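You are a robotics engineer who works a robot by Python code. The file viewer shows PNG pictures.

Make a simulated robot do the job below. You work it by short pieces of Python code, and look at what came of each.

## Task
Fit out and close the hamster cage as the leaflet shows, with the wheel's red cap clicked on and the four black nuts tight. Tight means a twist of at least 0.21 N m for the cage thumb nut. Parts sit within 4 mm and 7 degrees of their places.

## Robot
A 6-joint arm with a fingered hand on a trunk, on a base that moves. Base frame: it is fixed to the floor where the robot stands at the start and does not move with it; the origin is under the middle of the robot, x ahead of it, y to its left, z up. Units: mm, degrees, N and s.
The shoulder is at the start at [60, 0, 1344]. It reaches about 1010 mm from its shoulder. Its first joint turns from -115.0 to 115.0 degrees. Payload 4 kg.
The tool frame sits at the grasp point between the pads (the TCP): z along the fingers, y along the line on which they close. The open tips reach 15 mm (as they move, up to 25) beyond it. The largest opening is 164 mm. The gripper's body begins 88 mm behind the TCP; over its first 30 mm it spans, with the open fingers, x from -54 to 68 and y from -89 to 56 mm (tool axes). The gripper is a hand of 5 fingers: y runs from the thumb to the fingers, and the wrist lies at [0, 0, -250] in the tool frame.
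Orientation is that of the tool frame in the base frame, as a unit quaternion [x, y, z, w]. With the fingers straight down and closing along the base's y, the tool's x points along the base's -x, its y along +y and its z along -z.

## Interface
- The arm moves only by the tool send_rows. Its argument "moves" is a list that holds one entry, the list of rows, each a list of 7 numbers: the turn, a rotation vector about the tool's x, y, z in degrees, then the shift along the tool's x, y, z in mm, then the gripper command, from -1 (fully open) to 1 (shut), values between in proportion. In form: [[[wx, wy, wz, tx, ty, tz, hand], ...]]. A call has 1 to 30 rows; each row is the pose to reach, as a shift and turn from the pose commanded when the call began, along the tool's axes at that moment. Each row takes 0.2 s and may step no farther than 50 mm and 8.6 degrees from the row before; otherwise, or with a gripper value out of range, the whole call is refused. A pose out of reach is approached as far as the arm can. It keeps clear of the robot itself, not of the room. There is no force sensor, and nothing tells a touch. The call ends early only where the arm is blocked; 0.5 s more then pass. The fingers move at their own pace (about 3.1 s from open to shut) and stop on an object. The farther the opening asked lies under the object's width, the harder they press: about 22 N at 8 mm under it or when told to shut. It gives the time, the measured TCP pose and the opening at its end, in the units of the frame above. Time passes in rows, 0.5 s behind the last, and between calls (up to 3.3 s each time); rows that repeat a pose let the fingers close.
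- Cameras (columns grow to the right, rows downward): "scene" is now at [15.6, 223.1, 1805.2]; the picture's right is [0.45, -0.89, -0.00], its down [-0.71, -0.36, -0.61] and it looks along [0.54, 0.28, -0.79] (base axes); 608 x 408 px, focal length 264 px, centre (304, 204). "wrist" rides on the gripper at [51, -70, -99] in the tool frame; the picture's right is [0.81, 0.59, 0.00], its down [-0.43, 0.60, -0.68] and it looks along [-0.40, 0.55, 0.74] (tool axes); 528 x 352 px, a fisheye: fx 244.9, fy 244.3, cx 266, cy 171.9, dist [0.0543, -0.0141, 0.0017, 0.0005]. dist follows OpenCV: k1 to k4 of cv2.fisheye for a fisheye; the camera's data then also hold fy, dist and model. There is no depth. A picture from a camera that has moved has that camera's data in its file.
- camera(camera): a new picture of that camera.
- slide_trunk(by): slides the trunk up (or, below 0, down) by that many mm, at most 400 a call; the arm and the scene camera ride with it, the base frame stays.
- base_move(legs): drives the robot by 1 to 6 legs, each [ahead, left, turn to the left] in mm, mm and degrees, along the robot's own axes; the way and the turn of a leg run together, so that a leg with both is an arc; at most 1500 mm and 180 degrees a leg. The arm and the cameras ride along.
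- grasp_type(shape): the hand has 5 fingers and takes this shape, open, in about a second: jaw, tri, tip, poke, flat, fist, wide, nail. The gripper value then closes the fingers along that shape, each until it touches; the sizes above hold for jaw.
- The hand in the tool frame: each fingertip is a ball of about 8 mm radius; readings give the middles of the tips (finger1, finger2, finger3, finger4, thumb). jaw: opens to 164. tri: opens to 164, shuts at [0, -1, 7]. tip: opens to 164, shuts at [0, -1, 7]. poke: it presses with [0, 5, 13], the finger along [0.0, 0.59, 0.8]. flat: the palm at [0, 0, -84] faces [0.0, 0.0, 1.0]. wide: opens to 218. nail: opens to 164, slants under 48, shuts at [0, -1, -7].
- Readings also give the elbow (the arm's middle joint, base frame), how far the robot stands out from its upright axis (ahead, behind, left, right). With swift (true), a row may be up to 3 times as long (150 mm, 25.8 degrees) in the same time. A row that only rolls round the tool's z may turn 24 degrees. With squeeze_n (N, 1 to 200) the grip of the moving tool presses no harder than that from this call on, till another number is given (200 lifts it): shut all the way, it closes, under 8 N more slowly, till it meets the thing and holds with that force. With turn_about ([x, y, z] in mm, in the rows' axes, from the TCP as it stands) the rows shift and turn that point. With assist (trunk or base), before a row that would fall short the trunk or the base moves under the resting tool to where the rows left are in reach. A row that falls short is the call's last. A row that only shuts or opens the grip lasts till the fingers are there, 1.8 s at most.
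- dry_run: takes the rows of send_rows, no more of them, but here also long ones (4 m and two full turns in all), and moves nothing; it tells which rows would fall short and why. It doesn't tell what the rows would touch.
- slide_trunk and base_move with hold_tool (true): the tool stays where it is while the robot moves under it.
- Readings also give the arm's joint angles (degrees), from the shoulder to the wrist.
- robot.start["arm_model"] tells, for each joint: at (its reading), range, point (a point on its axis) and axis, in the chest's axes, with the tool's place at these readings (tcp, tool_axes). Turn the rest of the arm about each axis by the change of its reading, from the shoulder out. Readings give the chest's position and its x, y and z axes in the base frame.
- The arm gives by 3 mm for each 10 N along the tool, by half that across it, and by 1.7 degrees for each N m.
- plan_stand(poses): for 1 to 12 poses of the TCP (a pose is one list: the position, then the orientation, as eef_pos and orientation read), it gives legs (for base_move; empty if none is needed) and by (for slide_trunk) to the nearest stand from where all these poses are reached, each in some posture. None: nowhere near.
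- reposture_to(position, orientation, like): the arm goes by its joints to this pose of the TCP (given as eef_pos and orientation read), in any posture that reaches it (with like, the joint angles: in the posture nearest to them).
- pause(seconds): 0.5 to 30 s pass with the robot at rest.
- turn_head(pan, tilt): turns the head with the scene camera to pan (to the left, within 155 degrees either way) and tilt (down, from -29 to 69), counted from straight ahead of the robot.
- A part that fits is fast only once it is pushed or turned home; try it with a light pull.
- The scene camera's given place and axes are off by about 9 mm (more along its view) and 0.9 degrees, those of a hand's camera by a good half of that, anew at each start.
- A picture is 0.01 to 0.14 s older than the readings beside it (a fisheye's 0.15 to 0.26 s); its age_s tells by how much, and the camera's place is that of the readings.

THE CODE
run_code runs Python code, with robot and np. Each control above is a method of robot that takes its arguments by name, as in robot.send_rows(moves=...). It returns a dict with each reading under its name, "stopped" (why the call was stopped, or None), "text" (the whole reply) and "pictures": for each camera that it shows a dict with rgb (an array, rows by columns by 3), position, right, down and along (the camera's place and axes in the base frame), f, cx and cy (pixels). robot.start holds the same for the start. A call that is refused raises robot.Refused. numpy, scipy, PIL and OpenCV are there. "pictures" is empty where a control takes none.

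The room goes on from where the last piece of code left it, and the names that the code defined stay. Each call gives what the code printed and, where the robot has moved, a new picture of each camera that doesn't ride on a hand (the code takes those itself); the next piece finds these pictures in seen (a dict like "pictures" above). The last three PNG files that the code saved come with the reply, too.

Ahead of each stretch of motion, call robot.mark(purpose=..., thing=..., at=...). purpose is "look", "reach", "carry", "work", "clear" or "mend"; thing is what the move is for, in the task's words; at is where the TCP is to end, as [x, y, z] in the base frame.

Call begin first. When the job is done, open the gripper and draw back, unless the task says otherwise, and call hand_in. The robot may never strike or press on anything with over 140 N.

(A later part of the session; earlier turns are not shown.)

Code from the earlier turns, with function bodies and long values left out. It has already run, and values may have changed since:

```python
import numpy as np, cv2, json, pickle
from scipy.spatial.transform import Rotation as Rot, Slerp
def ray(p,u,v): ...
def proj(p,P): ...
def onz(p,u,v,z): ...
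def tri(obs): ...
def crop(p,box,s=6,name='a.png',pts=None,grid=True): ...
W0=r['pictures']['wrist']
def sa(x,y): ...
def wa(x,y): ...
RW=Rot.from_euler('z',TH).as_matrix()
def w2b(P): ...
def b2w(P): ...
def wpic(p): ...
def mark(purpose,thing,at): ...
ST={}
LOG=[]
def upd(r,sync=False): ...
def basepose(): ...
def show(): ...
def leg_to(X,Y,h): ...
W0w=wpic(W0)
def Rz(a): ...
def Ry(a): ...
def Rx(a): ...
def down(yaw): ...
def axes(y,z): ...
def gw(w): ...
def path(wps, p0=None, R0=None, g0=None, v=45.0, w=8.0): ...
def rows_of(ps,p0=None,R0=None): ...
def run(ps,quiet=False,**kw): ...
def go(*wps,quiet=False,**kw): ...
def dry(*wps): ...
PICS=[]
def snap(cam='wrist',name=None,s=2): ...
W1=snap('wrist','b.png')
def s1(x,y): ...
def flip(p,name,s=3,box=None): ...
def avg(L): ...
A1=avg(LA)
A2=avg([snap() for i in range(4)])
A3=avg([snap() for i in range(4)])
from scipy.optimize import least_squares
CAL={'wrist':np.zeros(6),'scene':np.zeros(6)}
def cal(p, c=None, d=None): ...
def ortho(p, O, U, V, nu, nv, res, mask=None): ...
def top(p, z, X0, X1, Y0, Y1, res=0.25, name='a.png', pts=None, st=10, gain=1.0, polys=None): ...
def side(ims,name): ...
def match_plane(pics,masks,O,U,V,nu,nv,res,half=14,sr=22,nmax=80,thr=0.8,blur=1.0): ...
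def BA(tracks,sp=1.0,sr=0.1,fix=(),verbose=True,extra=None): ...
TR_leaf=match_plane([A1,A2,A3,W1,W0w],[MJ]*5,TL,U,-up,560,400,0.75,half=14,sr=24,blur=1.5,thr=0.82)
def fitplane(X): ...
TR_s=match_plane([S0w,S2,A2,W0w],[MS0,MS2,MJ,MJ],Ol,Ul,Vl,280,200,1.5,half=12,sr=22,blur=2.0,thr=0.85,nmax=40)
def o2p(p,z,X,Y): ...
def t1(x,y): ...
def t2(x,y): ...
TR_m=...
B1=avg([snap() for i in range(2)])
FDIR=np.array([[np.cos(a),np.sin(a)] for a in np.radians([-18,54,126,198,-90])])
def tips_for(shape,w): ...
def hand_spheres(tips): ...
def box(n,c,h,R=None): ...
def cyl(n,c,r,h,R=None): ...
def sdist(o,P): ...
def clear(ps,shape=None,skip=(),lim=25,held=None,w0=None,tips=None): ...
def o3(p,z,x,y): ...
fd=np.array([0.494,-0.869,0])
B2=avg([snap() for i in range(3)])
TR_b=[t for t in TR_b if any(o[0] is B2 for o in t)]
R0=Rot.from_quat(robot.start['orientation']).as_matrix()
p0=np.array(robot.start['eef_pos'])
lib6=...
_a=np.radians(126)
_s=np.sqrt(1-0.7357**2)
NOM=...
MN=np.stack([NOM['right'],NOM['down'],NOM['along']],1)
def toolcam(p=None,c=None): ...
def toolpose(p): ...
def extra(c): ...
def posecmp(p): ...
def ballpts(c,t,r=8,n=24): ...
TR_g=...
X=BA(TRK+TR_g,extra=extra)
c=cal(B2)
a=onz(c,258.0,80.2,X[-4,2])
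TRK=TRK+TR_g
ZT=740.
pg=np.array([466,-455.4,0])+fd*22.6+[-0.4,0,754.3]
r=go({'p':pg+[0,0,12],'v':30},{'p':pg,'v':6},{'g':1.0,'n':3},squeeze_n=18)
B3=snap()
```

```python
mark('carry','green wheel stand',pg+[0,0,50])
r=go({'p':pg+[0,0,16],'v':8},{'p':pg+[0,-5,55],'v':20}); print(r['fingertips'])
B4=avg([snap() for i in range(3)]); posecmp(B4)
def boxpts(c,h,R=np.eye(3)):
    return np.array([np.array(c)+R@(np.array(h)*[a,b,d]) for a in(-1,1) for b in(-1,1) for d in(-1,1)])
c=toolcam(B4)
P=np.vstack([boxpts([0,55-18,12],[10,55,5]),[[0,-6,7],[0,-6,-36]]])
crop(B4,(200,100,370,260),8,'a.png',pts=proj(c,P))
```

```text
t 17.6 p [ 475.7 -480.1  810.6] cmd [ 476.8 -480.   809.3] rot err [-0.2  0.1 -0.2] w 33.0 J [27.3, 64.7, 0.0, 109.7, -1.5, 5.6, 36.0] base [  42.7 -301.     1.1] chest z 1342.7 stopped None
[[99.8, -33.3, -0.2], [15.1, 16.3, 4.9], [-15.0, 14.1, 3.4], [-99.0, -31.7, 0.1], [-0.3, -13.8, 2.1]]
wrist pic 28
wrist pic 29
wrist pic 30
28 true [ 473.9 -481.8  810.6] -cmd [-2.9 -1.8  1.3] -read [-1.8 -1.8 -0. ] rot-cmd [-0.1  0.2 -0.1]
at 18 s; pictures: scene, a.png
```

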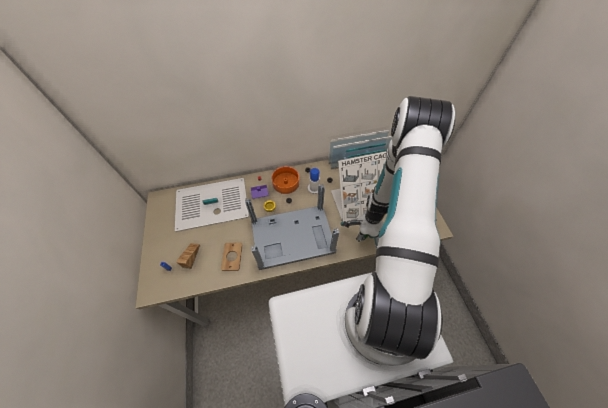

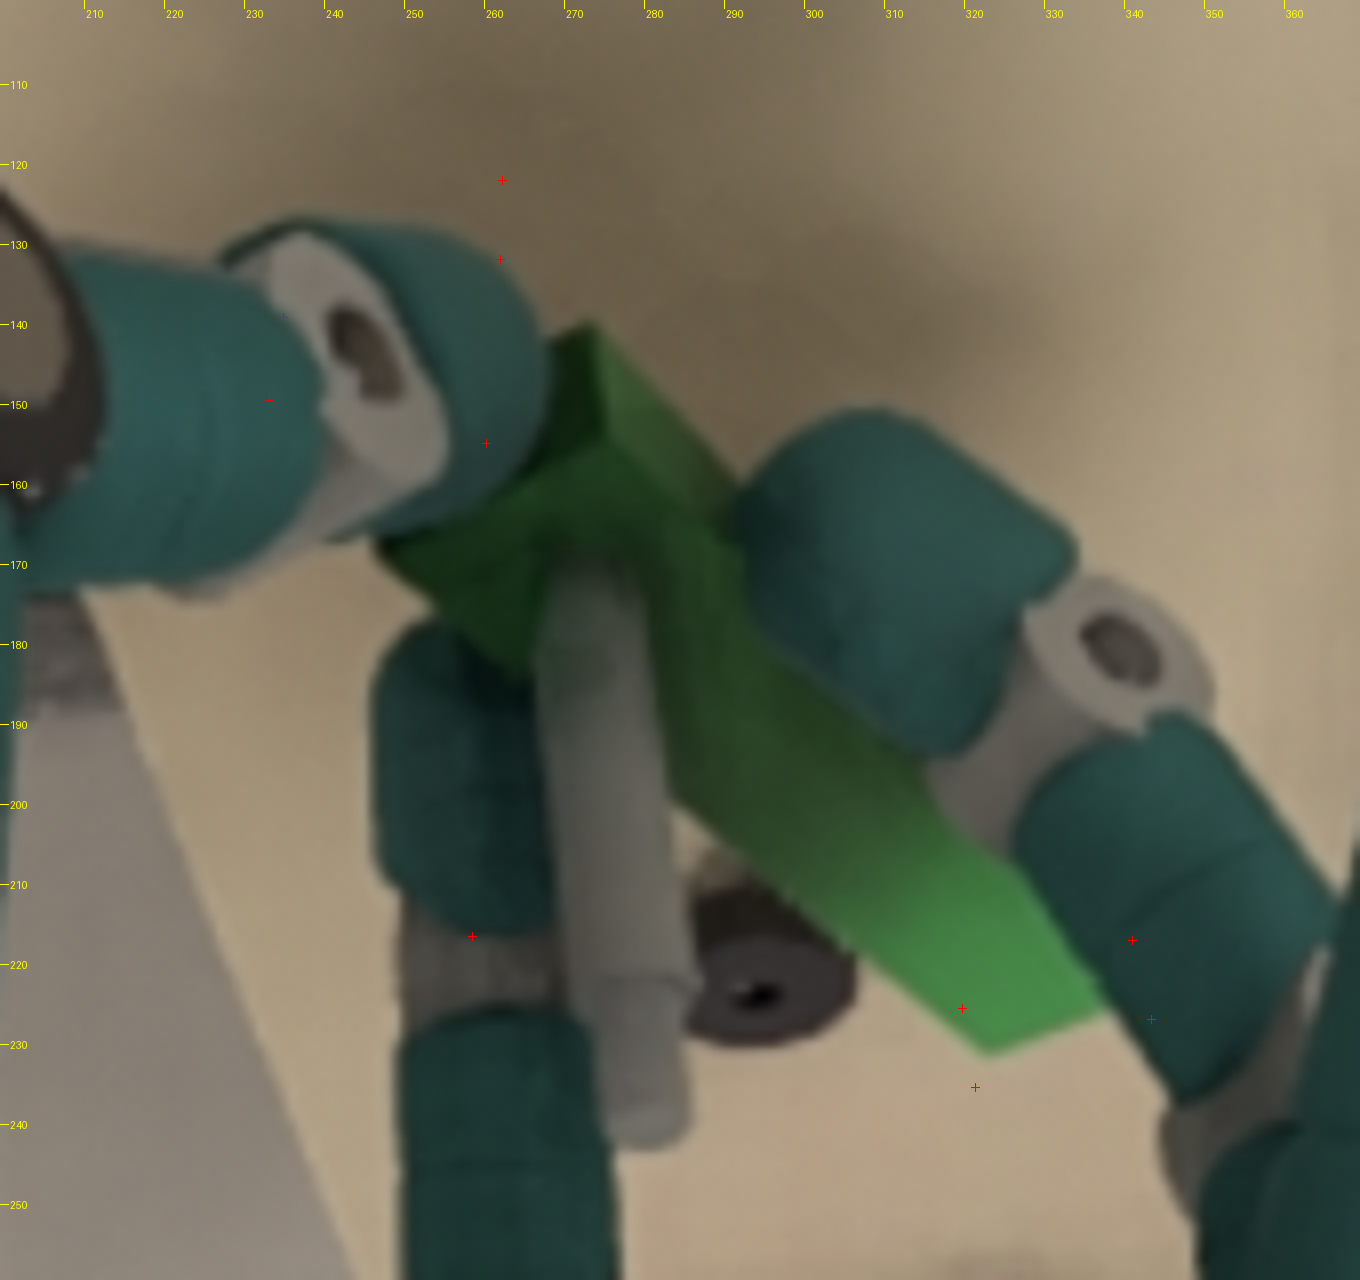

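```python
def pnp(c,M,uv,x0,prior=None,lines=()):
    # pose (rotvec deg, shift) of model points M seen at uv; lines: (A,B,[pixels on the edge AB])
    M=np.array(M,float).reshape(-1,3); uv=np.array(uv,float).reshape(-1,2); x0=np.array(x0,float)
    def f(x):
        R=Rot.from_rotvec(np.radians(x[:3])).as_matrix()
        o=[(proj(c,M@R.T+x[3:])-uv).ravel()/0.5]
        for A,B,px in lines:
            a=R@np.array(A,float)+x[3:]-c['position']; b=R@np.array(B,float)+x[3:]-c['position']; n=np.cross(a,b); n/=np.linalg.norm(n)
            px=np.array(px,float).reshape(-1,2); o.append(ray(c,px[:,0],px[:,1])@n*245/0.5)
        if prior is not None: o.append((x-x0)/np.array(prior,float))
        return np.concatenate(o)
    s=least_squares(f,x0); sd=np.sqrt(np.diag(np.linalg.inv(s.jac.T@s.jac)))
    with np.printoptions(precision=2): print('pose',s.x,'+-',sd,'res',np.round(s.fun*.5,1))
    return Rot.from_rotvec(np.radians(s.x[:3])).as_matrix(),s.x[3:]
M=[[10,0,0],[10,0,10],[-10,0,0],[-10,110,0],[0,12,-43]]
uv=[[275.3,154],[273.2,139.3],[246.0,167.8],[323.2,231.5],[279.8,238.8]]
Rb,tb=pnp(c,M,uv,[0,0,0,0,-7,5],[10,10,10,2,5,5],lines=[([10,0,10],[10,110,10],[[291,159]]),([-10,110,0],[10,110,0],[[337,226.2]]),([-10,0,0],[-10,110,0],[[285,201],[305,217.2]])])
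P=np.vstack([boxpts([0,55,5],[10,55,5]),[[0,12,0],[0,12,-43]]])@Rb.T+tb
crop(B4,(200,100,370,260),8,'a.png',pts=np.vstack([proj(c,P)]+[ballpts(c,t) for t in B4['tips']]))
print([Rb.T@(np.array(t)-tb) for t in B4['tips']])
```

```text
pose [ 7.75  0.32  0.98 -0.46 -5.48  2.76] +- [0.21 0.35 0.22 0.3  0.43 0.51] res [-0.1 -1.3  0.3  1.  -0.1  0.4 -0.3  0.1 -0.1  0.2 -0.1 -0.1  0.4  0.2  0.4  0.   0.  -0.1  0.2 -0.2]
[array([ 99.8, -29.6,   1.5]), array([15.9, 21.6, -0.7]), array([-14.2,  19.7,  -2.1]), array([-99. , -24.7,   0.2]), array([ 0. , -8.3,  0.5])]
at 18 s; pictures: a.png
```

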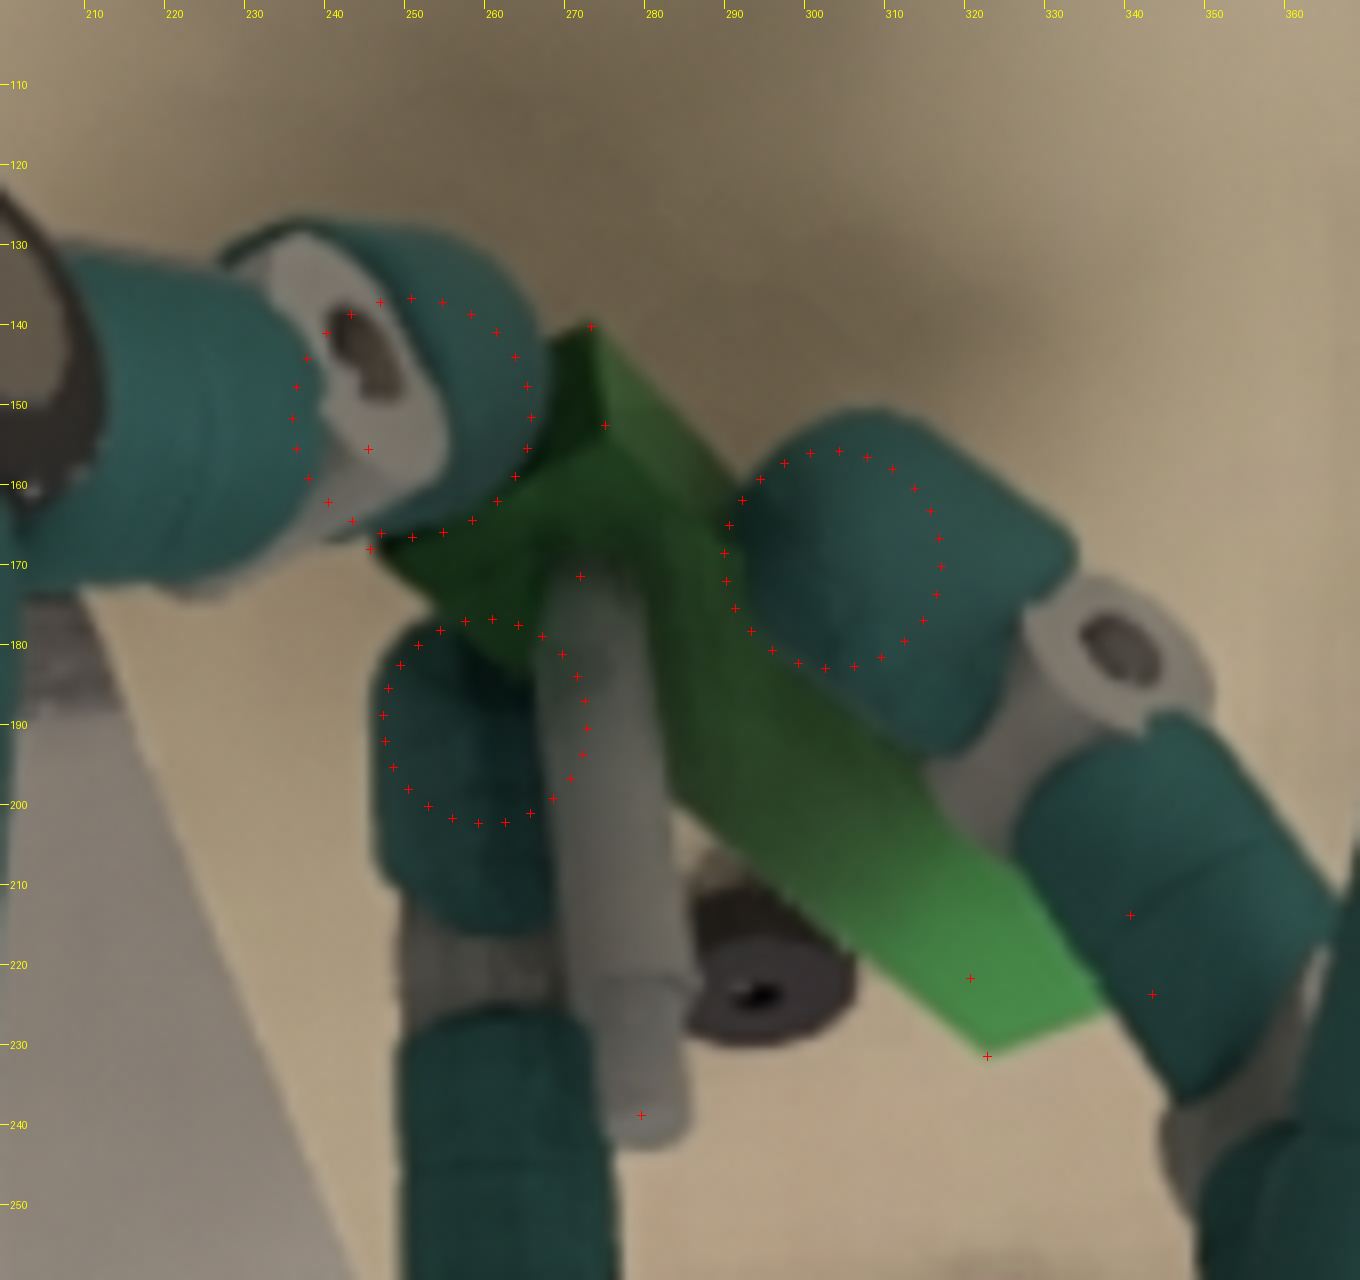

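```python
B5=avg([snap() for i in range(3)])
side([crop(p,(230,120,350,250),6,'a.png') for p in (B4,B5)],'a.png')
print(ST['r']['time'], PICS[-1].get('age_s'))
ims=[]
for p in (B1,W1,W0w):
    u,v=proj(cal(p),[655,-98,762]); u=int(u);v=int(v); ims.append(crop(p,(u-20,v-20,u+20,v+20),13,'b.png'))
side(ims,'b.png')
side([top(p,767,625,685,-130,-65,0.125,None) for p in (B1,W1,W0w)],'c.png')
```

```text
wrist pic 31
wrist pic 32
wrist pic 33
17.6 0.218
at 18 s; pictures: a.png, b.png, c.png
```

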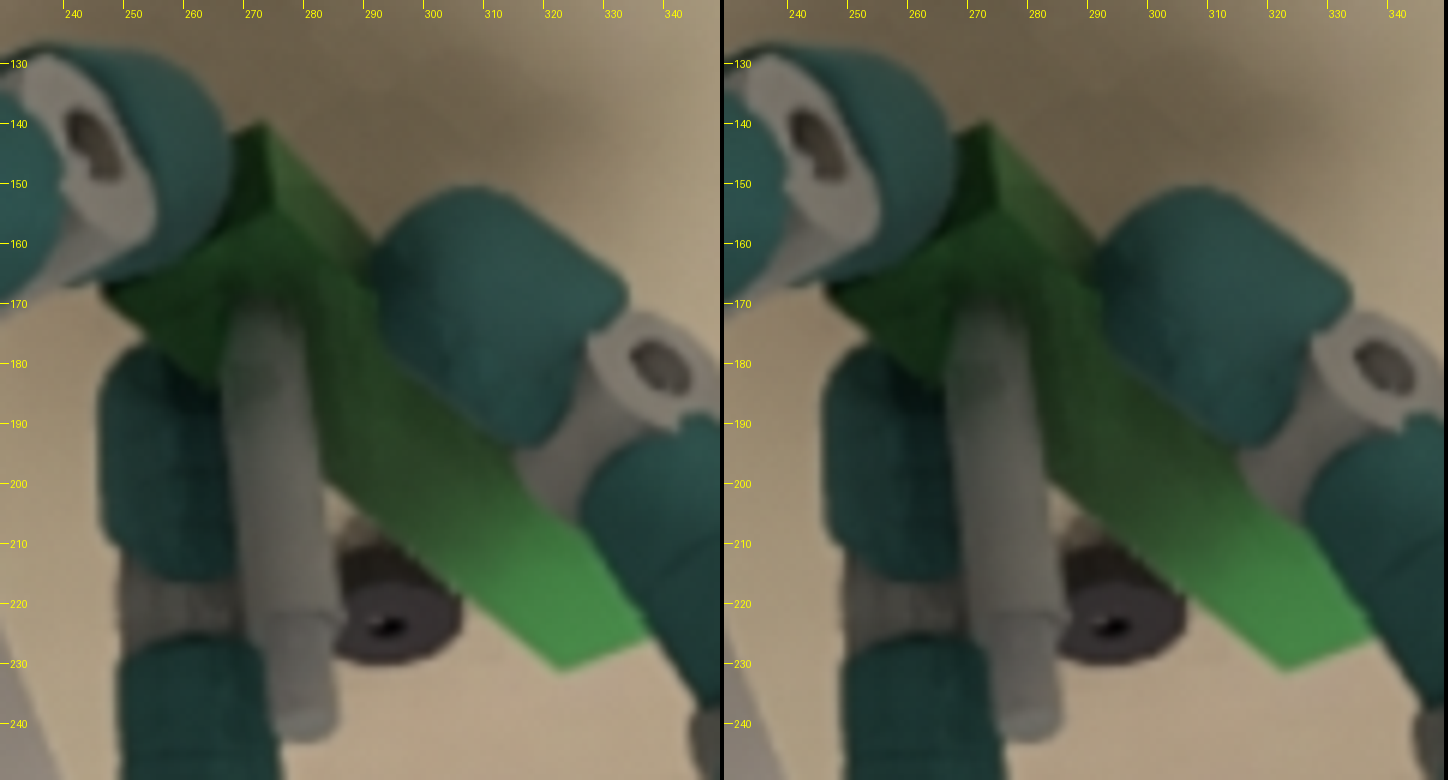

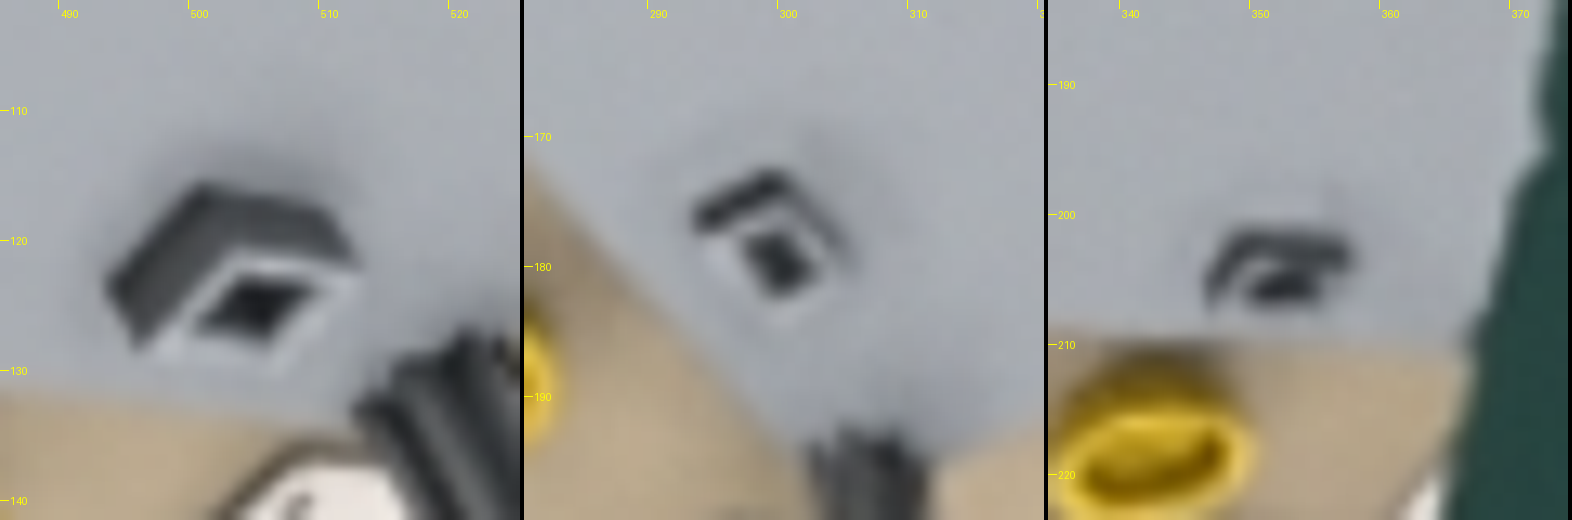

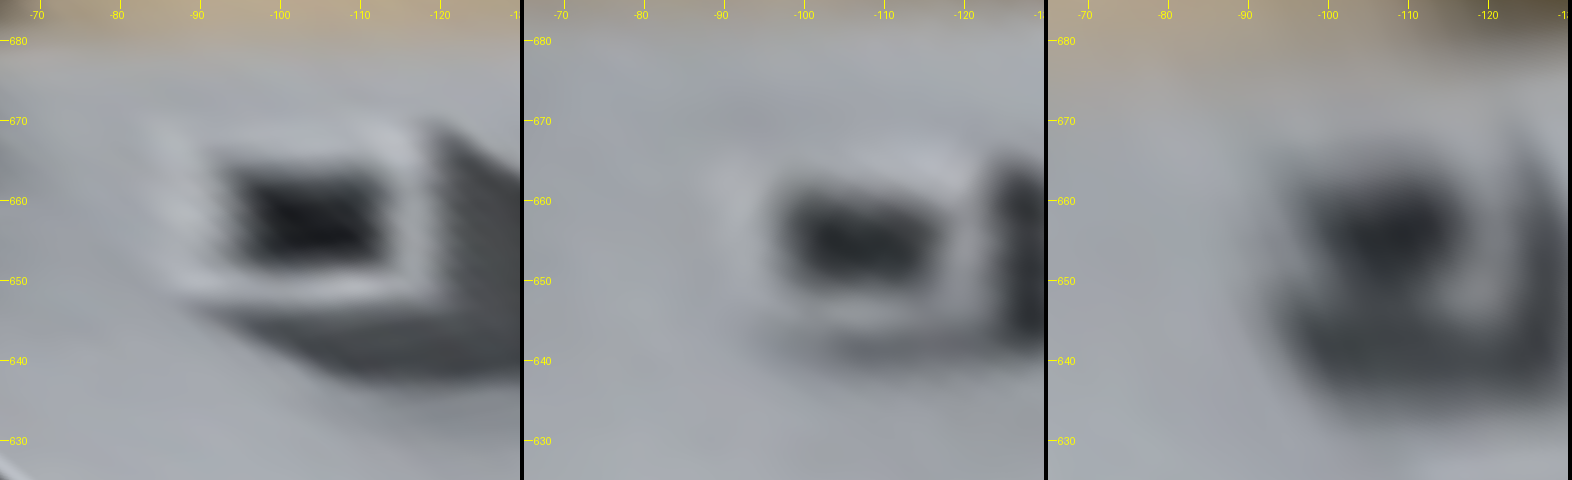

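```python
lib7 = r'''
def ik(p,R,base=None,cz=None,prev=None):
    base=basepose() if base is None else base; cz=ST['r']['chest position'][2] if cz is None else cz
    B=Rz(base[2]); w=B.T@(np.array(p,float)-R[:,2]*250-[base[0],base[1],cz])-[59,0,0.4]; Rl=B.T@R
    j1=-np.degrees(np.arctan2(w[1],w[0])); h=np.hypot(w[0],w[1]); d=np.hypot(h,w[2]); L1,L2=354.9,406.1
    if d>L1+L2: return None,d
    a=np.degrees(np.arctan2(h,w[2])); j2=a-np.degrees(np.arccos((L1*L1+d*d-L2*L2)/(2*L1*d)))-6.25
    j4=a+np.degrees(np.arccos((L2*L2+d*d-L1*L1)/(2*L2*d)))+5.55-j2
    F=Rz(-j1)@Ry(j2+j4); T=F.T@Rl@Rz(-90)
    e=Rot.from_matrix(T).as_euler('ZYZ',degrees=True)
    c=[e,np.array([e[0]+180,-e[1],e[2]+180])]; c=[(x+180)%360-180 for x in c]
    pj=ST['r']['joint angles'][4:] if prev is None else prev[3:]
    x=min(c,key=lambda x:abs(x[0]-pj[0])+abs(x[2]-pj[2]))
    return np.array([j1,j2,j4,*x]),d
LIM=np.array([[-112,112],[-18,155],[2,147],[-164,164],[-81,81],[-172,172]])
def ikpath(ps,base=None,cz=None,every=0,prev=None):
    J=[]
    for k,(p,R,g) in enumerate(ps):
        j,d=ik(p,R,base,cz,prev)
        if j is None: print('row',k,'out of reach',round(d)); continue
        prev=j; J.append(j)
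        if every and (k%every==0 or k==len(ps)-1): print(k,j,round(d))
    J=np.array(J)
    if len(J): print('margin',np.minimum(J-LIM[:,0],LIM[:,1]-J).min(0),'max step',np.abs(np.diff(J,axis=0)).max(0) if len(J)>1 else '', 'last',J[-1])
    return J
'''
open('lib7.py','w').write(lib7); exec(lib7)
import warnings; warnings.filterwarnings('ignore')
for L in LOG[:1]+LOG[2:]:
    x,y,h=L['robot x, y, heading']; b=b2w([x,y,0]); ja=L['joint angles']
    print(ik(b2w(L['eef_pos']),RW.T@Rot.from_quat(L['orientation']).as_matrix(),[b[0],b[1],h-45.5],L['chest position'][2],prev=[0,0,0]+ja[4:])[0],ja)
X,e=tri([(cal(B1),504.7,125.0),(cal(W1),299.8,179.5),(cal(W0w),352.6,205.6)]); print(X,e); SOCK=X
Rbw=Rz(0.5)@np.stack([[0,-1,0],[0,0,-1],[1,0,0]],1)
Rt=Rbw@Rb.T; foot=Rb@[0,110,5]+tb; pt=SOCK-Rt@foot; print(pt,Rt[:,2]*100)
for b,cz in [([43,-301,1],1343),([43,-301,1],1100),([43,-301,1],1000),([-80,-200,1],1243),([-80,-200,1],1143),([-150,-200,1],1343),([-150,-200,1],1243)]:
    print(b,cz,ik(pt-[0,0,25],Rt,b,cz,prev=np.zeros(6)),ik(pt+[0,0,50],Rt,b,cz,prev=np.zeros(6)))
```

```text
[  25.7   16.8  118.8   -0.1   44.5 -115.9] [26.2, 16.4, 0.0, 119.1, 0.0, 44.5, -116.2]
[  25.7   16.4  119.1   -0.2   44.5 -115.7] [26.2, 16.4, 0.0, 119.0, -0.1, 44.6, -116.1]
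[  50.3   62.4   84.3   31.5   25.1 -112.7] [50.6, 62.2, 0.0, 84.6, 31.7, 25.1, -113.2]
[  41.5   54.7  103.    51.    14.1 -125.1] [41.9, 54.4, 0.0, 103.3, 50.9, 14.2, -125.3]
[  30.6   50.7  114.4   89.9    8.2 -154.4] [31.2, 50.4, 0.0, 114.5, 89.0, 8.4, -153.8]
[  30.7   50.7  114.4   90.2    8.3 -154.7] [31.3, 50.4, 0.0, 114.5, 88.6, 8.5, -153.5]
[ 25.9  63.3 110.6  -2.1   6.   37.8] [26.4, 63.2, 0.0, 110.8, -1.6, 6.0, 36.9]
[ 26.1  73.3 103.1  -1.    3.9  36.4] [26.5, 73.2, 0.0, 103.3, -1.5, 3.7, 36.7]
[ 26.7  64.7 109.5  -2.5   5.8  37.5] [27.3, 64.7, 0.0, 109.7, -1.5, 5.6, 36.0]
[ 654.6 -109.4  768.4] [array([ 0. , -0.5]), array([-0.1,  0.1]), array([-0.1,  0.2])]
[ 646.2 -110.   873.4] [ 99.1   1.3 -13.5]
[43, -301, 1] 1343 (array([ -31.2,   92.7,   92.9, -148.8,   87. ,    2. ]), np.float64(579.2529759842594)) (array([ -31.2,   80.6,  105.6, -148.8,   87.5,    2.2]), np.float64(521.5018910403655))
[43, -301, 1] 1100 (array([ -31.2,   52.3,  126.5, -148.5,   81.3,   -1.6]), np.float64(412.78553465944447)) (array([ -31.2,   38.8,  132.6, -147.7,   75. ,   -5.6]), np.float64(378.51302460567945))
[43, -301, 1] 1000 (array([ -31.2,   34.3,  134.1, -147.2,   72.4,   -7.3]), np.float64(369.7731473757369)) (array([ -31.2,   20.8,  137. , -144.8,   63.6,  -13.7]), np.float64(353.00480548034295))
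[-80, -200, 1] 1243 (array([ -10.5,   77.6,   97.2, -169. ,   77.2,   -1.9]), np.float64(560.2072286315752)) (array([ -10.5,   65.8,  106.9, -168.9,   75. ,   -2.4]), np.float64(515.0362620079544))
[-80, -200, 1] 1143 (array([ -10.5,   61.8,  109.6, -168.9,   73.9,   -2.6]), np.float64(501.5699571417182)) (array([ -10.5,   50. ,  116.4, -168.5,   68.9,   -3.7]), np.float64(466.9075219775339))
[-150, -200, 1] 1343 (array([  -8.9,   97.6,   65.9, -170. ,   66. ,   -3.8]), np.float64(678.0252203751032)) (array([  -8.9,   84.7,   80.4, -170.2,   67.5,   -3.5]), np.float64(629.4032186418843))
[-150, -200, 1] 1243 (array([  -8.9,   80.7,   84.3, -170.2,   67.5,   -3.5]), np.float64(614.3764988675774)) (array([  -8.9,   69.1,   94.2, -170. ,   65.8,   -3.8]), np.float64(573.4881816854107))
at 18 s; pictures: none, as the robot has not moved
```

```python
lib8 = r'''
def fk(j,base=None,cz=None):
    base=basepose() if base is None else base; cz=ST['r']['chest position'][2] if cz is None else cz
    B=Rz(base[2]); a=np.radians(j[1]+6.25); b=np.radians(j[1]+j[2]-5.55)
    w=Rz(-j[0])@np.array([354.9*np.sin(a)+406.1*np.sin(b),0,354.9*np.cos(a)+406.1*np.cos(b)])+[59,0,0.4]
    R=B@Rz(-j[0])@Ry(j[1]+j[2])@Rz(j[3])@Ry(j[4])@Rz(j[5])@Rz(90)
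    return B@w+[base[0],base[1],cz]+R[:,2]*250,R
def wristpath(p0,R0,p1,R1,j0,j1,n,g,base=None,cz=None,via=None):
    # TCP on a line (or curve through via), wrist joints interpolated
    out=[]; q=np.array(j0[:3],float)
    for k in range(1,n+1):
        s=k/n; p=p0+(p1-p0)*s
        if via is not None: p=p+4*s*(1-s)*(np.array(via)-(p0+p1)/2)
        wj=j0[3:]+(j1[3:]-j0[3:])*s
        q=least_squares(lambda q:fk([*q,*wj],base,cz)[0]-p,q).x
        out.append((p,fk([*q,*wj],base,cz)[1] if k<n else R1,g))
    return out
def resample(ps,v=45.,w=8.0,p0=None,R0=None):
    # thin out a dense path so that each row is as long as allowed
    p=ST['cp'] if p0 is None else p0; R=ST['cR'] if R0 is None else R0
    c=[0]; pp,RR=p,R
    for q,Q,g in ps:
        c.append(c[-1]+max(np.linalg.norm(q-pp)/v,np.degrees(Rot.from_matrix(RR.T@Q).magnitude())/w,1e-6)); pp,RR=q,Q
    n=int(np.ceil(c[-1]-1e-6)); A=[(p,R,ps[0][2])]+list(ps); out=[]
    for t in np.linspace(0,c[-1],n+1)[1:]:
        i=min(np.searchsorted(c,t-1e-9),len(c)-1); s=(t-c[i-1])/(c[i]-c[i-1]); a,b=A[i-1],A[i]
        out.append((a[0]+(b[0]-a[0])*s,a[1]@Rot.from_rotvec(Rot.from_matrix(a[1].T@b[1]).as_rotvec()*s).as_matrix(),b[2]))
    return out
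def dryps(ps):
    r=robot.dry_run(moves=[rows_of(ps[::max(1,int(np.ceil(len(ps)/29)))]+[ps[-1]])]); print(r['text'].split('\n')[0][:400]); return r
def trunk(by,hold=False):
    z0=ST['r']['chest position'][2]
    r=upd(robot.slide_trunk(by=float(by),hold_tool=hold) if hold else robot.slide_trunk(by=float(by)))
    ST['cp']=ST['p'].copy(); ST['cR']=ST['R'].copy(); show(); return r
def drive(X,Y,h=0,hold=False):
    leg=leg_to(X,Y,h)
    r=upd(robot.base_move(legs=[leg],hold_tool=True) if hold else robot.base_move(legs=[leg]),True); show(); return r
'''
open('lib8.py','w').write(lib8); exec(lib8)
held=np.array([[*(Rb@[0,y,5]+tb),11] for y in range(0,111,10)])
pA=np.array([520,-470,960.]); RA=down(-20)
psA=path([{'p':[478,-485,880],'R':down(-50),'v':30},{'p':pA,'R':RA,'v':30}])
clear(psA,held=held,tips=B4['tips'],lim=40); JA=ikpath(psA)
CZ=1020
j0,_=ik(pA,RA,cz=CZ); print(j0)
pB=np.array([640,-112,1010.]); j1,_=ik(pB,Rt,cz=CZ,prev=[0,0,0,-140,60,0]); print(j1)
psB=resample(wristpath(pA,RA,pB,Rt,j0,j1,100,1.0,cz=CZ,via=[560,-290,1050]),p0=pA,R0=RA,v=35,w=7)
psB+=path([{'p':pt+[0,0,25],'v':25}],p0=pB,R0=Rt,g0=1.0)
clear(psB,held=held,tips=B4['tips'],lim=60); J=ikpath(psB,cz=CZ,every=3,prev=j0)
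for p,R,g in psB[::3]: print(p,R[:,2]*100,R[:,1]*100,p-250*R[:,2])
```

```text
rows 7 clear: [('pFR', (15.8, 'cam', 0))]
margin [ 84.7  61.3  30.8 164.   60.  140.9] max step [1.1 3.7 2.2 0.  2.8 6.5] last [ 23.2  43.3 115.7   0.   21.   -2.1]
[ 23.2   6.3 112.    0.   61.7  -2.1]
[ -31.3    9.   138.4 -140.8   55.4  -21.1]
rows 34 clear: [('pBL', (4.3, 'f4t', 33)), ('pFR', (19.2, 'f1t', 4)), ('pFL', (21.3, 'palm', 32)), ('floor', (25.4, 'held', 33)), ('table', (42.4, 'held', 33)), ('pBR', (51.6, 'held', 7)), ('leaflet', (54.6, 'held', 0))]
0 [ 20.    4.6 112.8  -4.   61.5  -2.7] 486
3 [ 10.   -0.  115.6 -16.3  61.   -4.3] 471
6 [  0.1  -3.7 119.  -28.7  60.4  -6. ] 453
9 [ -9.4  -6.4 123.  -41.4  59.9  -7.7] 432
12 [-18.   -8.1 127.3 -54.5  59.3  -9.5] 408
15 [-25.2  -8.5 131.7 -68.2  58.6 -11.3] 384
18 [-30.4  -7.4 135.7 -82.7  58.  -13.3] 361
21 [-33.4  -4.6 138.8 -98.3  57.3 -15.4] 343
24 [ -33.9   -0.   140.2 -115.4   56.5  -17.7] 334
27 [ -32.3    6.4  139.3 -134.2   55.7  -20.2] 339
30 [ -31.2   16.6  138.  -143.7   61.1  -15.8] 347
33 [ -31.1   28.8  135.6 -146.5   69.1   -9.6] 361
margin [ 78.    9.5   6.8  17.5  11.9 150.9] max step [3.3 4.1 1.5 6.6 2.9 2.8] last [ -31.1   28.8  135.6 -146.5   69.1   -9.6]
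[ 521.2 -459.6  968.7] [ -0.1  -6.5 -99.8] [ 96.9 -24.7   1.5] [ 521.5 -443.3 1218.1]
[ 525.7 -428.3  992.3] [  3.6 -25.3 -96.7] [99.8  5.4  2.3] [ 516.7 -364.9 1234. ]
[ 531.5 -396.4 1012.3] [ 12.7 -41.5 -90.1] [93.9 34.4 -2.6] [ 499.7 -292.7 1237.6]
[ 538.7 -364.  1028.6] [ 26.1 -53.3 -80.5] [ 80.   58.6 -12.8] [ 473.4 -230.8 1229.9]
[ 547.5 -330.5 1041. ] [ 42.  -59.5 -68.5] [ 60.7  74.6 -27.5] [ 442.3 -181.9 1212.3]
[ 558.1 -295.7 1049.1] [ 58.6 -59.5 -55.1] [ 39.1  80.2 -45.2] [ 411.7 -146.9 1186.8]
[ 571.1 -258.8 1052.4] [ 73.7 -53.5 -41.3] [ 18.4  74.7 -63.8] [ 386.8 -125.1 1155.7]
[ 587.  -219.1 1049.7] [ 86.1 -41.9 -28.9] [  1.6  59.  -80.7] [ 371.7 -114.5 1121.9]
[ 606.6 -175.9 1039.4] [ 94.7 -25.6 -19.5] [ -9.5  35.4 -93. ] [ 369.8 -111.9 1088. ]
[ 630.8 -128.7 1019.3] [ 98.8  -5.8 -14.2] [-13.8   7.6 -98.8] [ 383.7 -114.1 1054.8]
[ 642.5 -111.2  965.4] [ 99.1   1.3 -13.5] [-13.5  -1.9 -99.1] [ 394.8 -114.5  999.1]
[ 646.2 -110.   898.4] [ 99.1   1.3 -13.5] [-13.5  -1.9 -99.1] [ 398.5 -113.3  932.1]
at 18 s; pictures: none, as the robot has not moved
```

```python
mark('carry','green wheel stand',pt)
run(psA)
cp,cR=ST['cp'].copy(),ST['cR'].copy()
r=trunk(CZ-1342.7,hold=True); print(r['text'][:200]); print(ST['p']-cp, r['fingertips'])
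C1=snap(); crop(C1,(200,100,370,260),5,'a.png',pts=proj(c,P))
```

```text
t 19.5 p [ 519.3 -470.4  960.1] cmd [ 520. -470.  960.] rot err [-0.1  0.1 -0.1] w 32.1 J [23.7, 43.0, 0.0, 116.0, -0.4, 21.0, -2.1] base [  42.7 -301.     1.1] chest z 1342.7 stopped None
t 24.8 p [ 519.5 -470.2  960.9] cmd [ 519.5 -470.2  960.9] rot err [0. 0. 0.] w 31.9 J [23.7, 6.2, 0.0, 112.2, -0.1, 61.6, -2.2] base [  42.7 -301.     1.1] chest z 1024.2 stopped None
time: 24.8
eef_pos: [699.5, 41.0, 960.9]
orientation: [0.535, 0.845, -0.001, 0.001]
gripper_width: 31.9
shape: tip
fingertips: [[99.8, -33.3, -0.2], [14.6, 16.3, 3.9], [-15.0, 14.1, 3.4], [-90.6, -28.
[-0.5 -0.2  0.9] [[99.8, -33.3, -0.2], [14.6, 16.3, 3.9], [-15.0, 14.1, 3.4], [-90.6, -28.9, 5.0], [-0.3, -15.8, 2.6]]
wrist pic 34
at 25 s; pictures: scene, a.png
```

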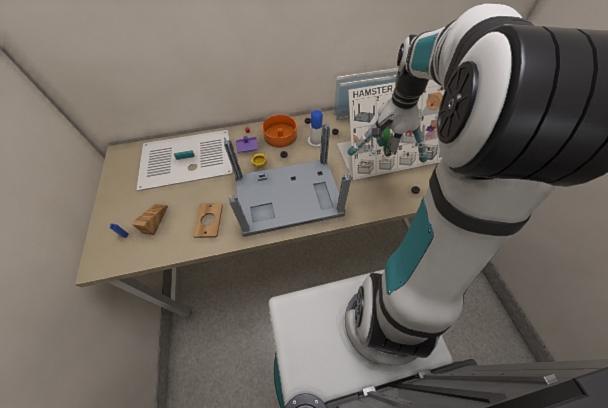

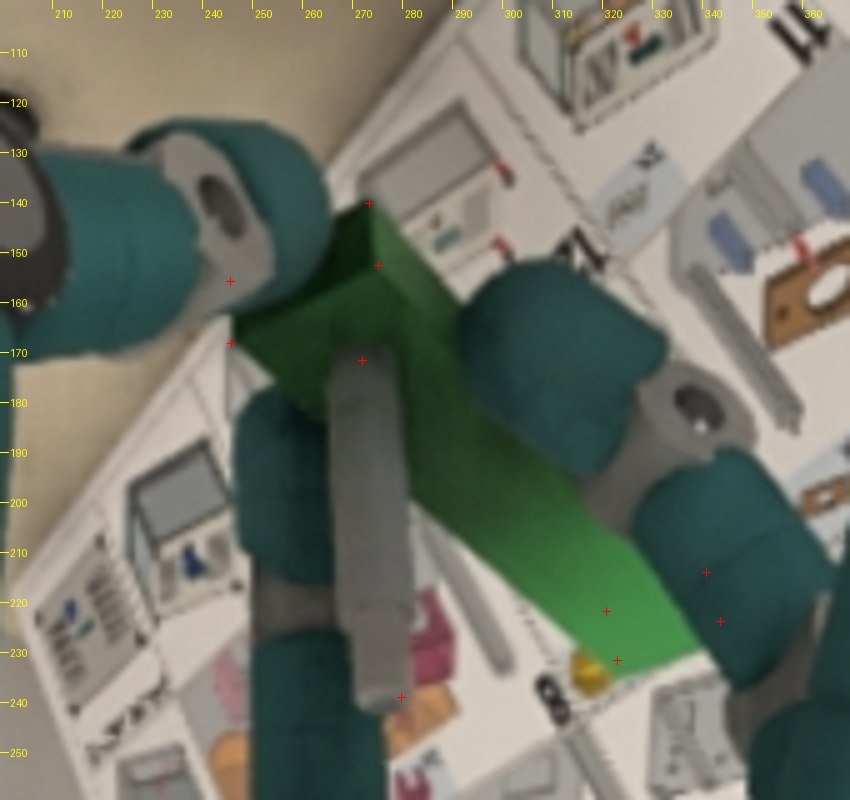

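```python
S5=avg([snap('scene') for i in range(4)])
j0,_=ik(ST['cp'],ST['cR']); j1,_=ik(pB,Rt,prev=[0,0,0,-140,60,0])
psB=resample(wristpath(ST['cp'],ST['cR'],pB,Rt,j0,j1,100,1.0,via=[560,-290,1050]),v=35,w=7.5)
psB+=path([{'p':[638,-112,950],'v':22}],p0=pB,R0=Rt,g0=1.0)
dryps(psB); r=run(psB); print(r['fingertips'])
C2=avg([snap() for i in range(3)]); posecmp(C2); flip(C2,'a.png',2.5); crop(C2,(220,110,390,290),8,'b.png')
```

```text
scene pic 35
scene pic 36
scene pic 37
scene pic 38
would fall short: row 13, 14, 15, 16 (row 13: joint 3, 4 at its end (1 is at the shoulder); short by 7.0 mm and 45.0 degrees; another posture of the arm reaches the last pose; with assist the robot looks for a place from which the rows are in reach)
t 31.9 p [ 636.5 -111.1  952.5] cmd [ 638. -112.  950.] rot err [ 0.3  0.1 -0.2] w 32.6 J [-31.2, 18.5, 0.0, 139.2, -144.5, 63.6, -13.3] base [  42.7 -301.     1.1] chest z 1023.7 stopped None
[[99.8, -33.3, -0.2], [15.1, 14.1, 4.7], [-15.2, 14.2, 2.7], [-90.6, -28.9, 5.0], [-0.8, -12.5, 2.2]]
wrist pic 39
wrist pic 40
wrist pic 41
39 true [ 636.7 -114.1  952.6] -cmd [-1.3 -2.1  2.6] -read [ 0.1 -2.9  0.1] rot-cmd [ 0.5  0.  -0. ]
at 32 s; pictures: scene, a.png, b.png
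```

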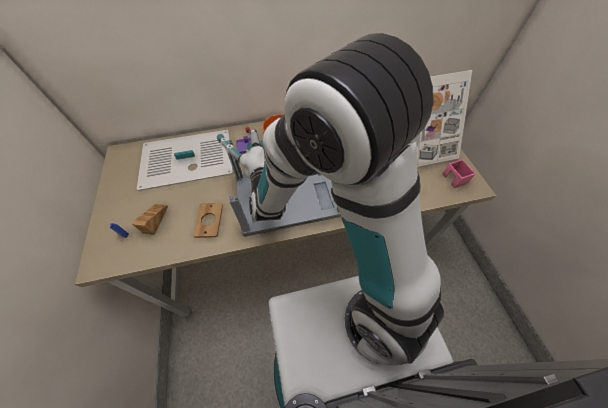

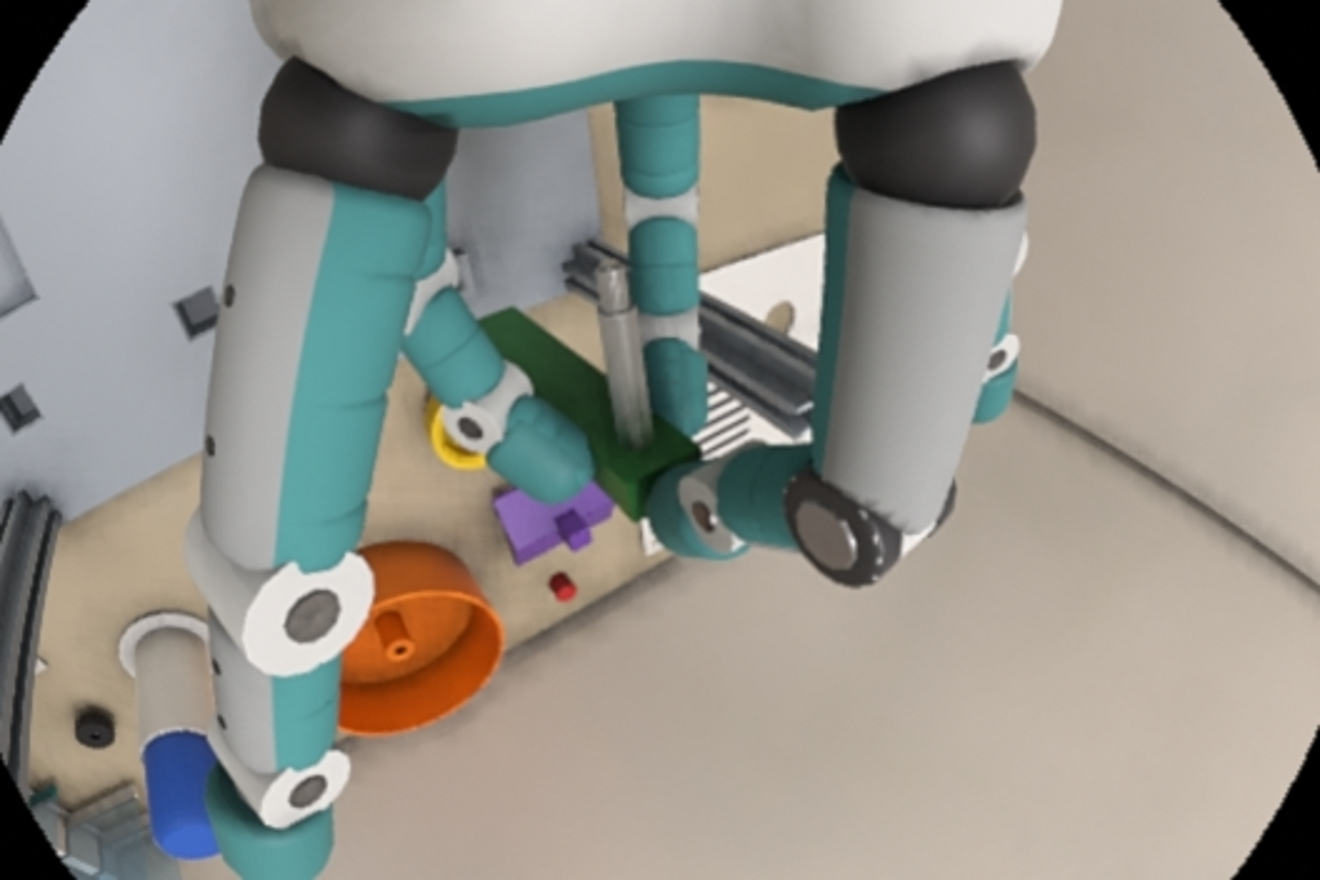

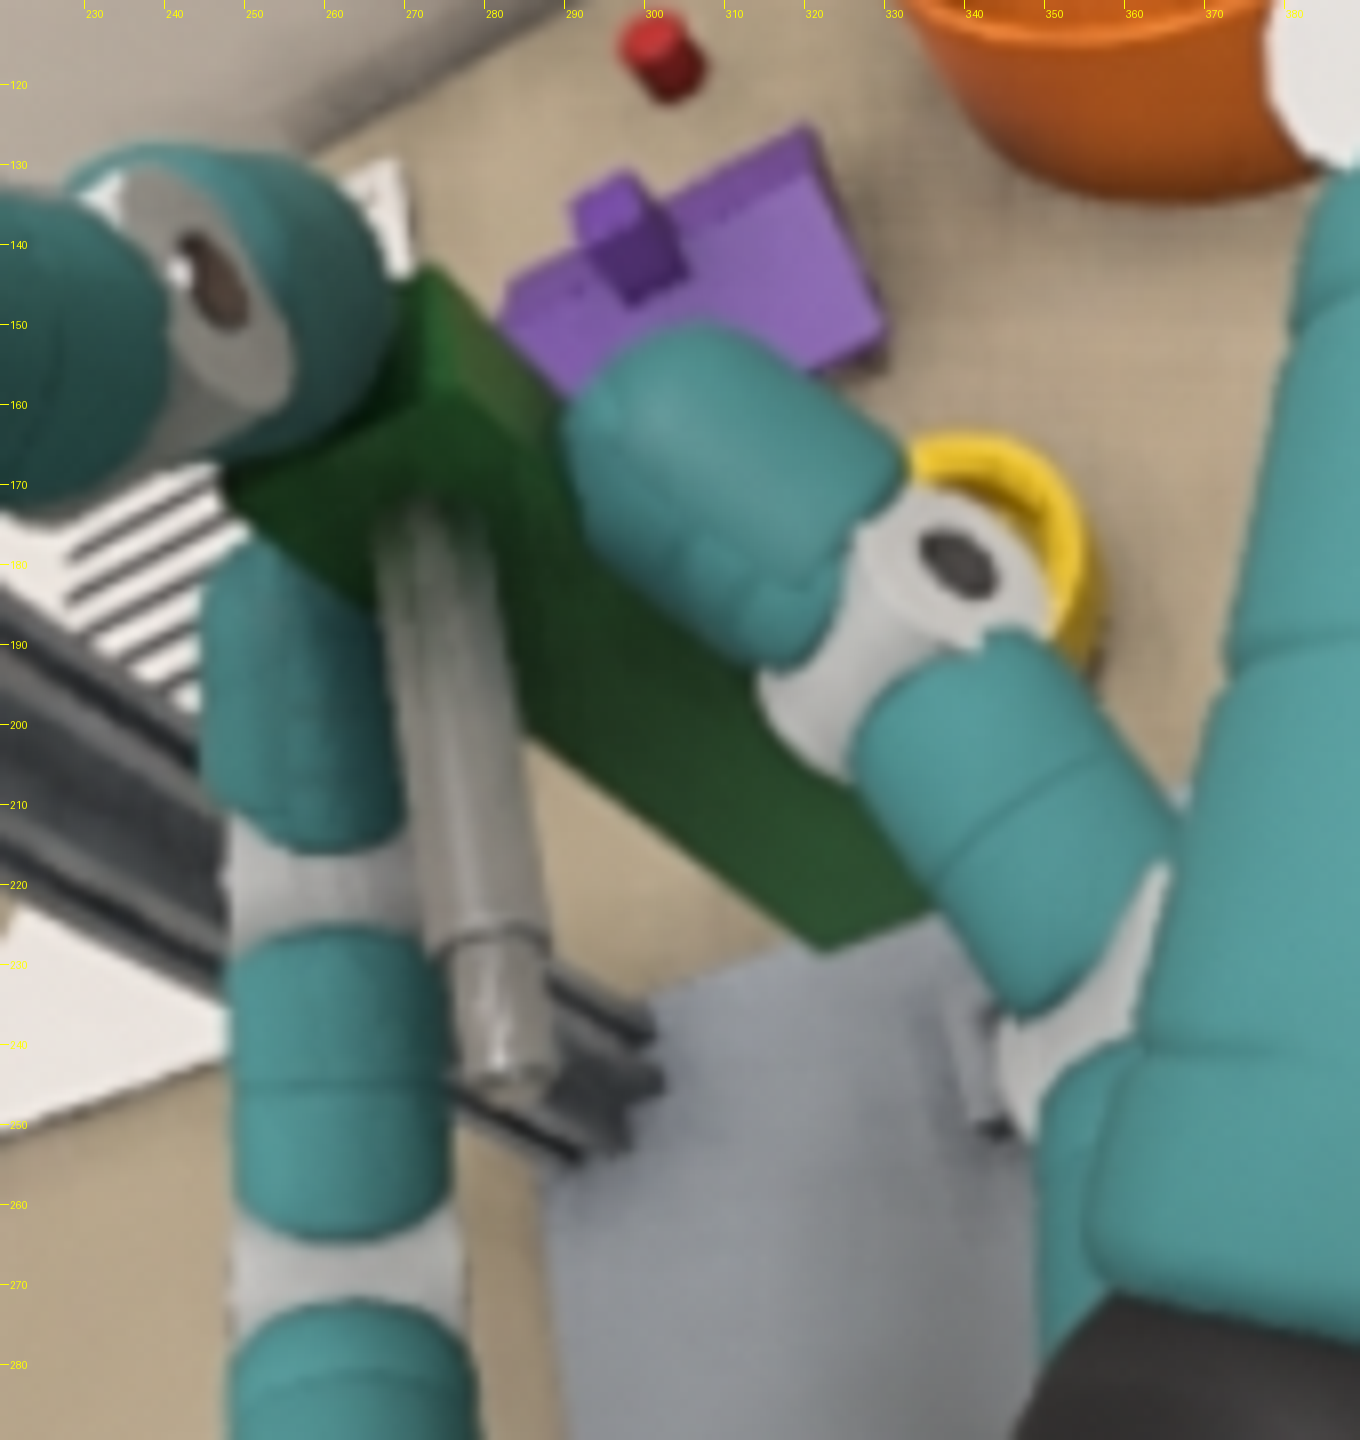

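```python
c=toolcam()
M=[[10,0,0],[10,0,10],[-10,0,0],[-10,110,0],[0,12,-43]]
uv=[[274.2,158.2],[273.5,142],[246.5,169.8],[322.7,228.8],[282.4,243]]
Rb,tb=pnp(c,M,uv,[0,0,0,0,-7,5],[10,10,10,2,5,5],lines=[([10,0,10],[10,110,10],[[289.5,159]]),([-10,110,0],[10,110,0],[[335,223.8]]),([-10,0,0],[-10,110,0],[[286,202],[305,216]])])
print([Rb.T@(np.array(t)-tb) for t in C2['tips']])
side([top(p,757,560,720,-370,0,0.25,None,st=20).crop((0,0,1480,640)) for p in (C2,)],'a.png')
side([top(p,757,560,720,-370,0,0.25,None,st=20).crop((0,0,1480,640)) for p in (B1,)],'b.png')
side([top(p,757,560,720,-370,0,0.25,None,st=20).crop((0,0,1480,640)) for p in (W1,)],'c.png')
```

```text
pose [10.29  0.49  0.79 -0.94 -4.6   1.13] +- [0.21 0.35 0.23 0.3  0.44 0.51] res [ 1.2 -2.2 -0.2  0.9 -0.4  1.6 -0.3 -0.1 -0.6 -0.  -0.1 -0.1  0.4  0.2  0.5  0.   0.  -0.2  0.2 -0.4]
[array([100.3, -29.8,   4.8]), array([16.3, 18.8,  0.3]), array([-14.,  19.,  -2.]), array([-90. , -22.1,   7.3]), array([ 0. , -7.6,  2.5])]
at 32 s; pictures: a.png, b.png, c.png
```

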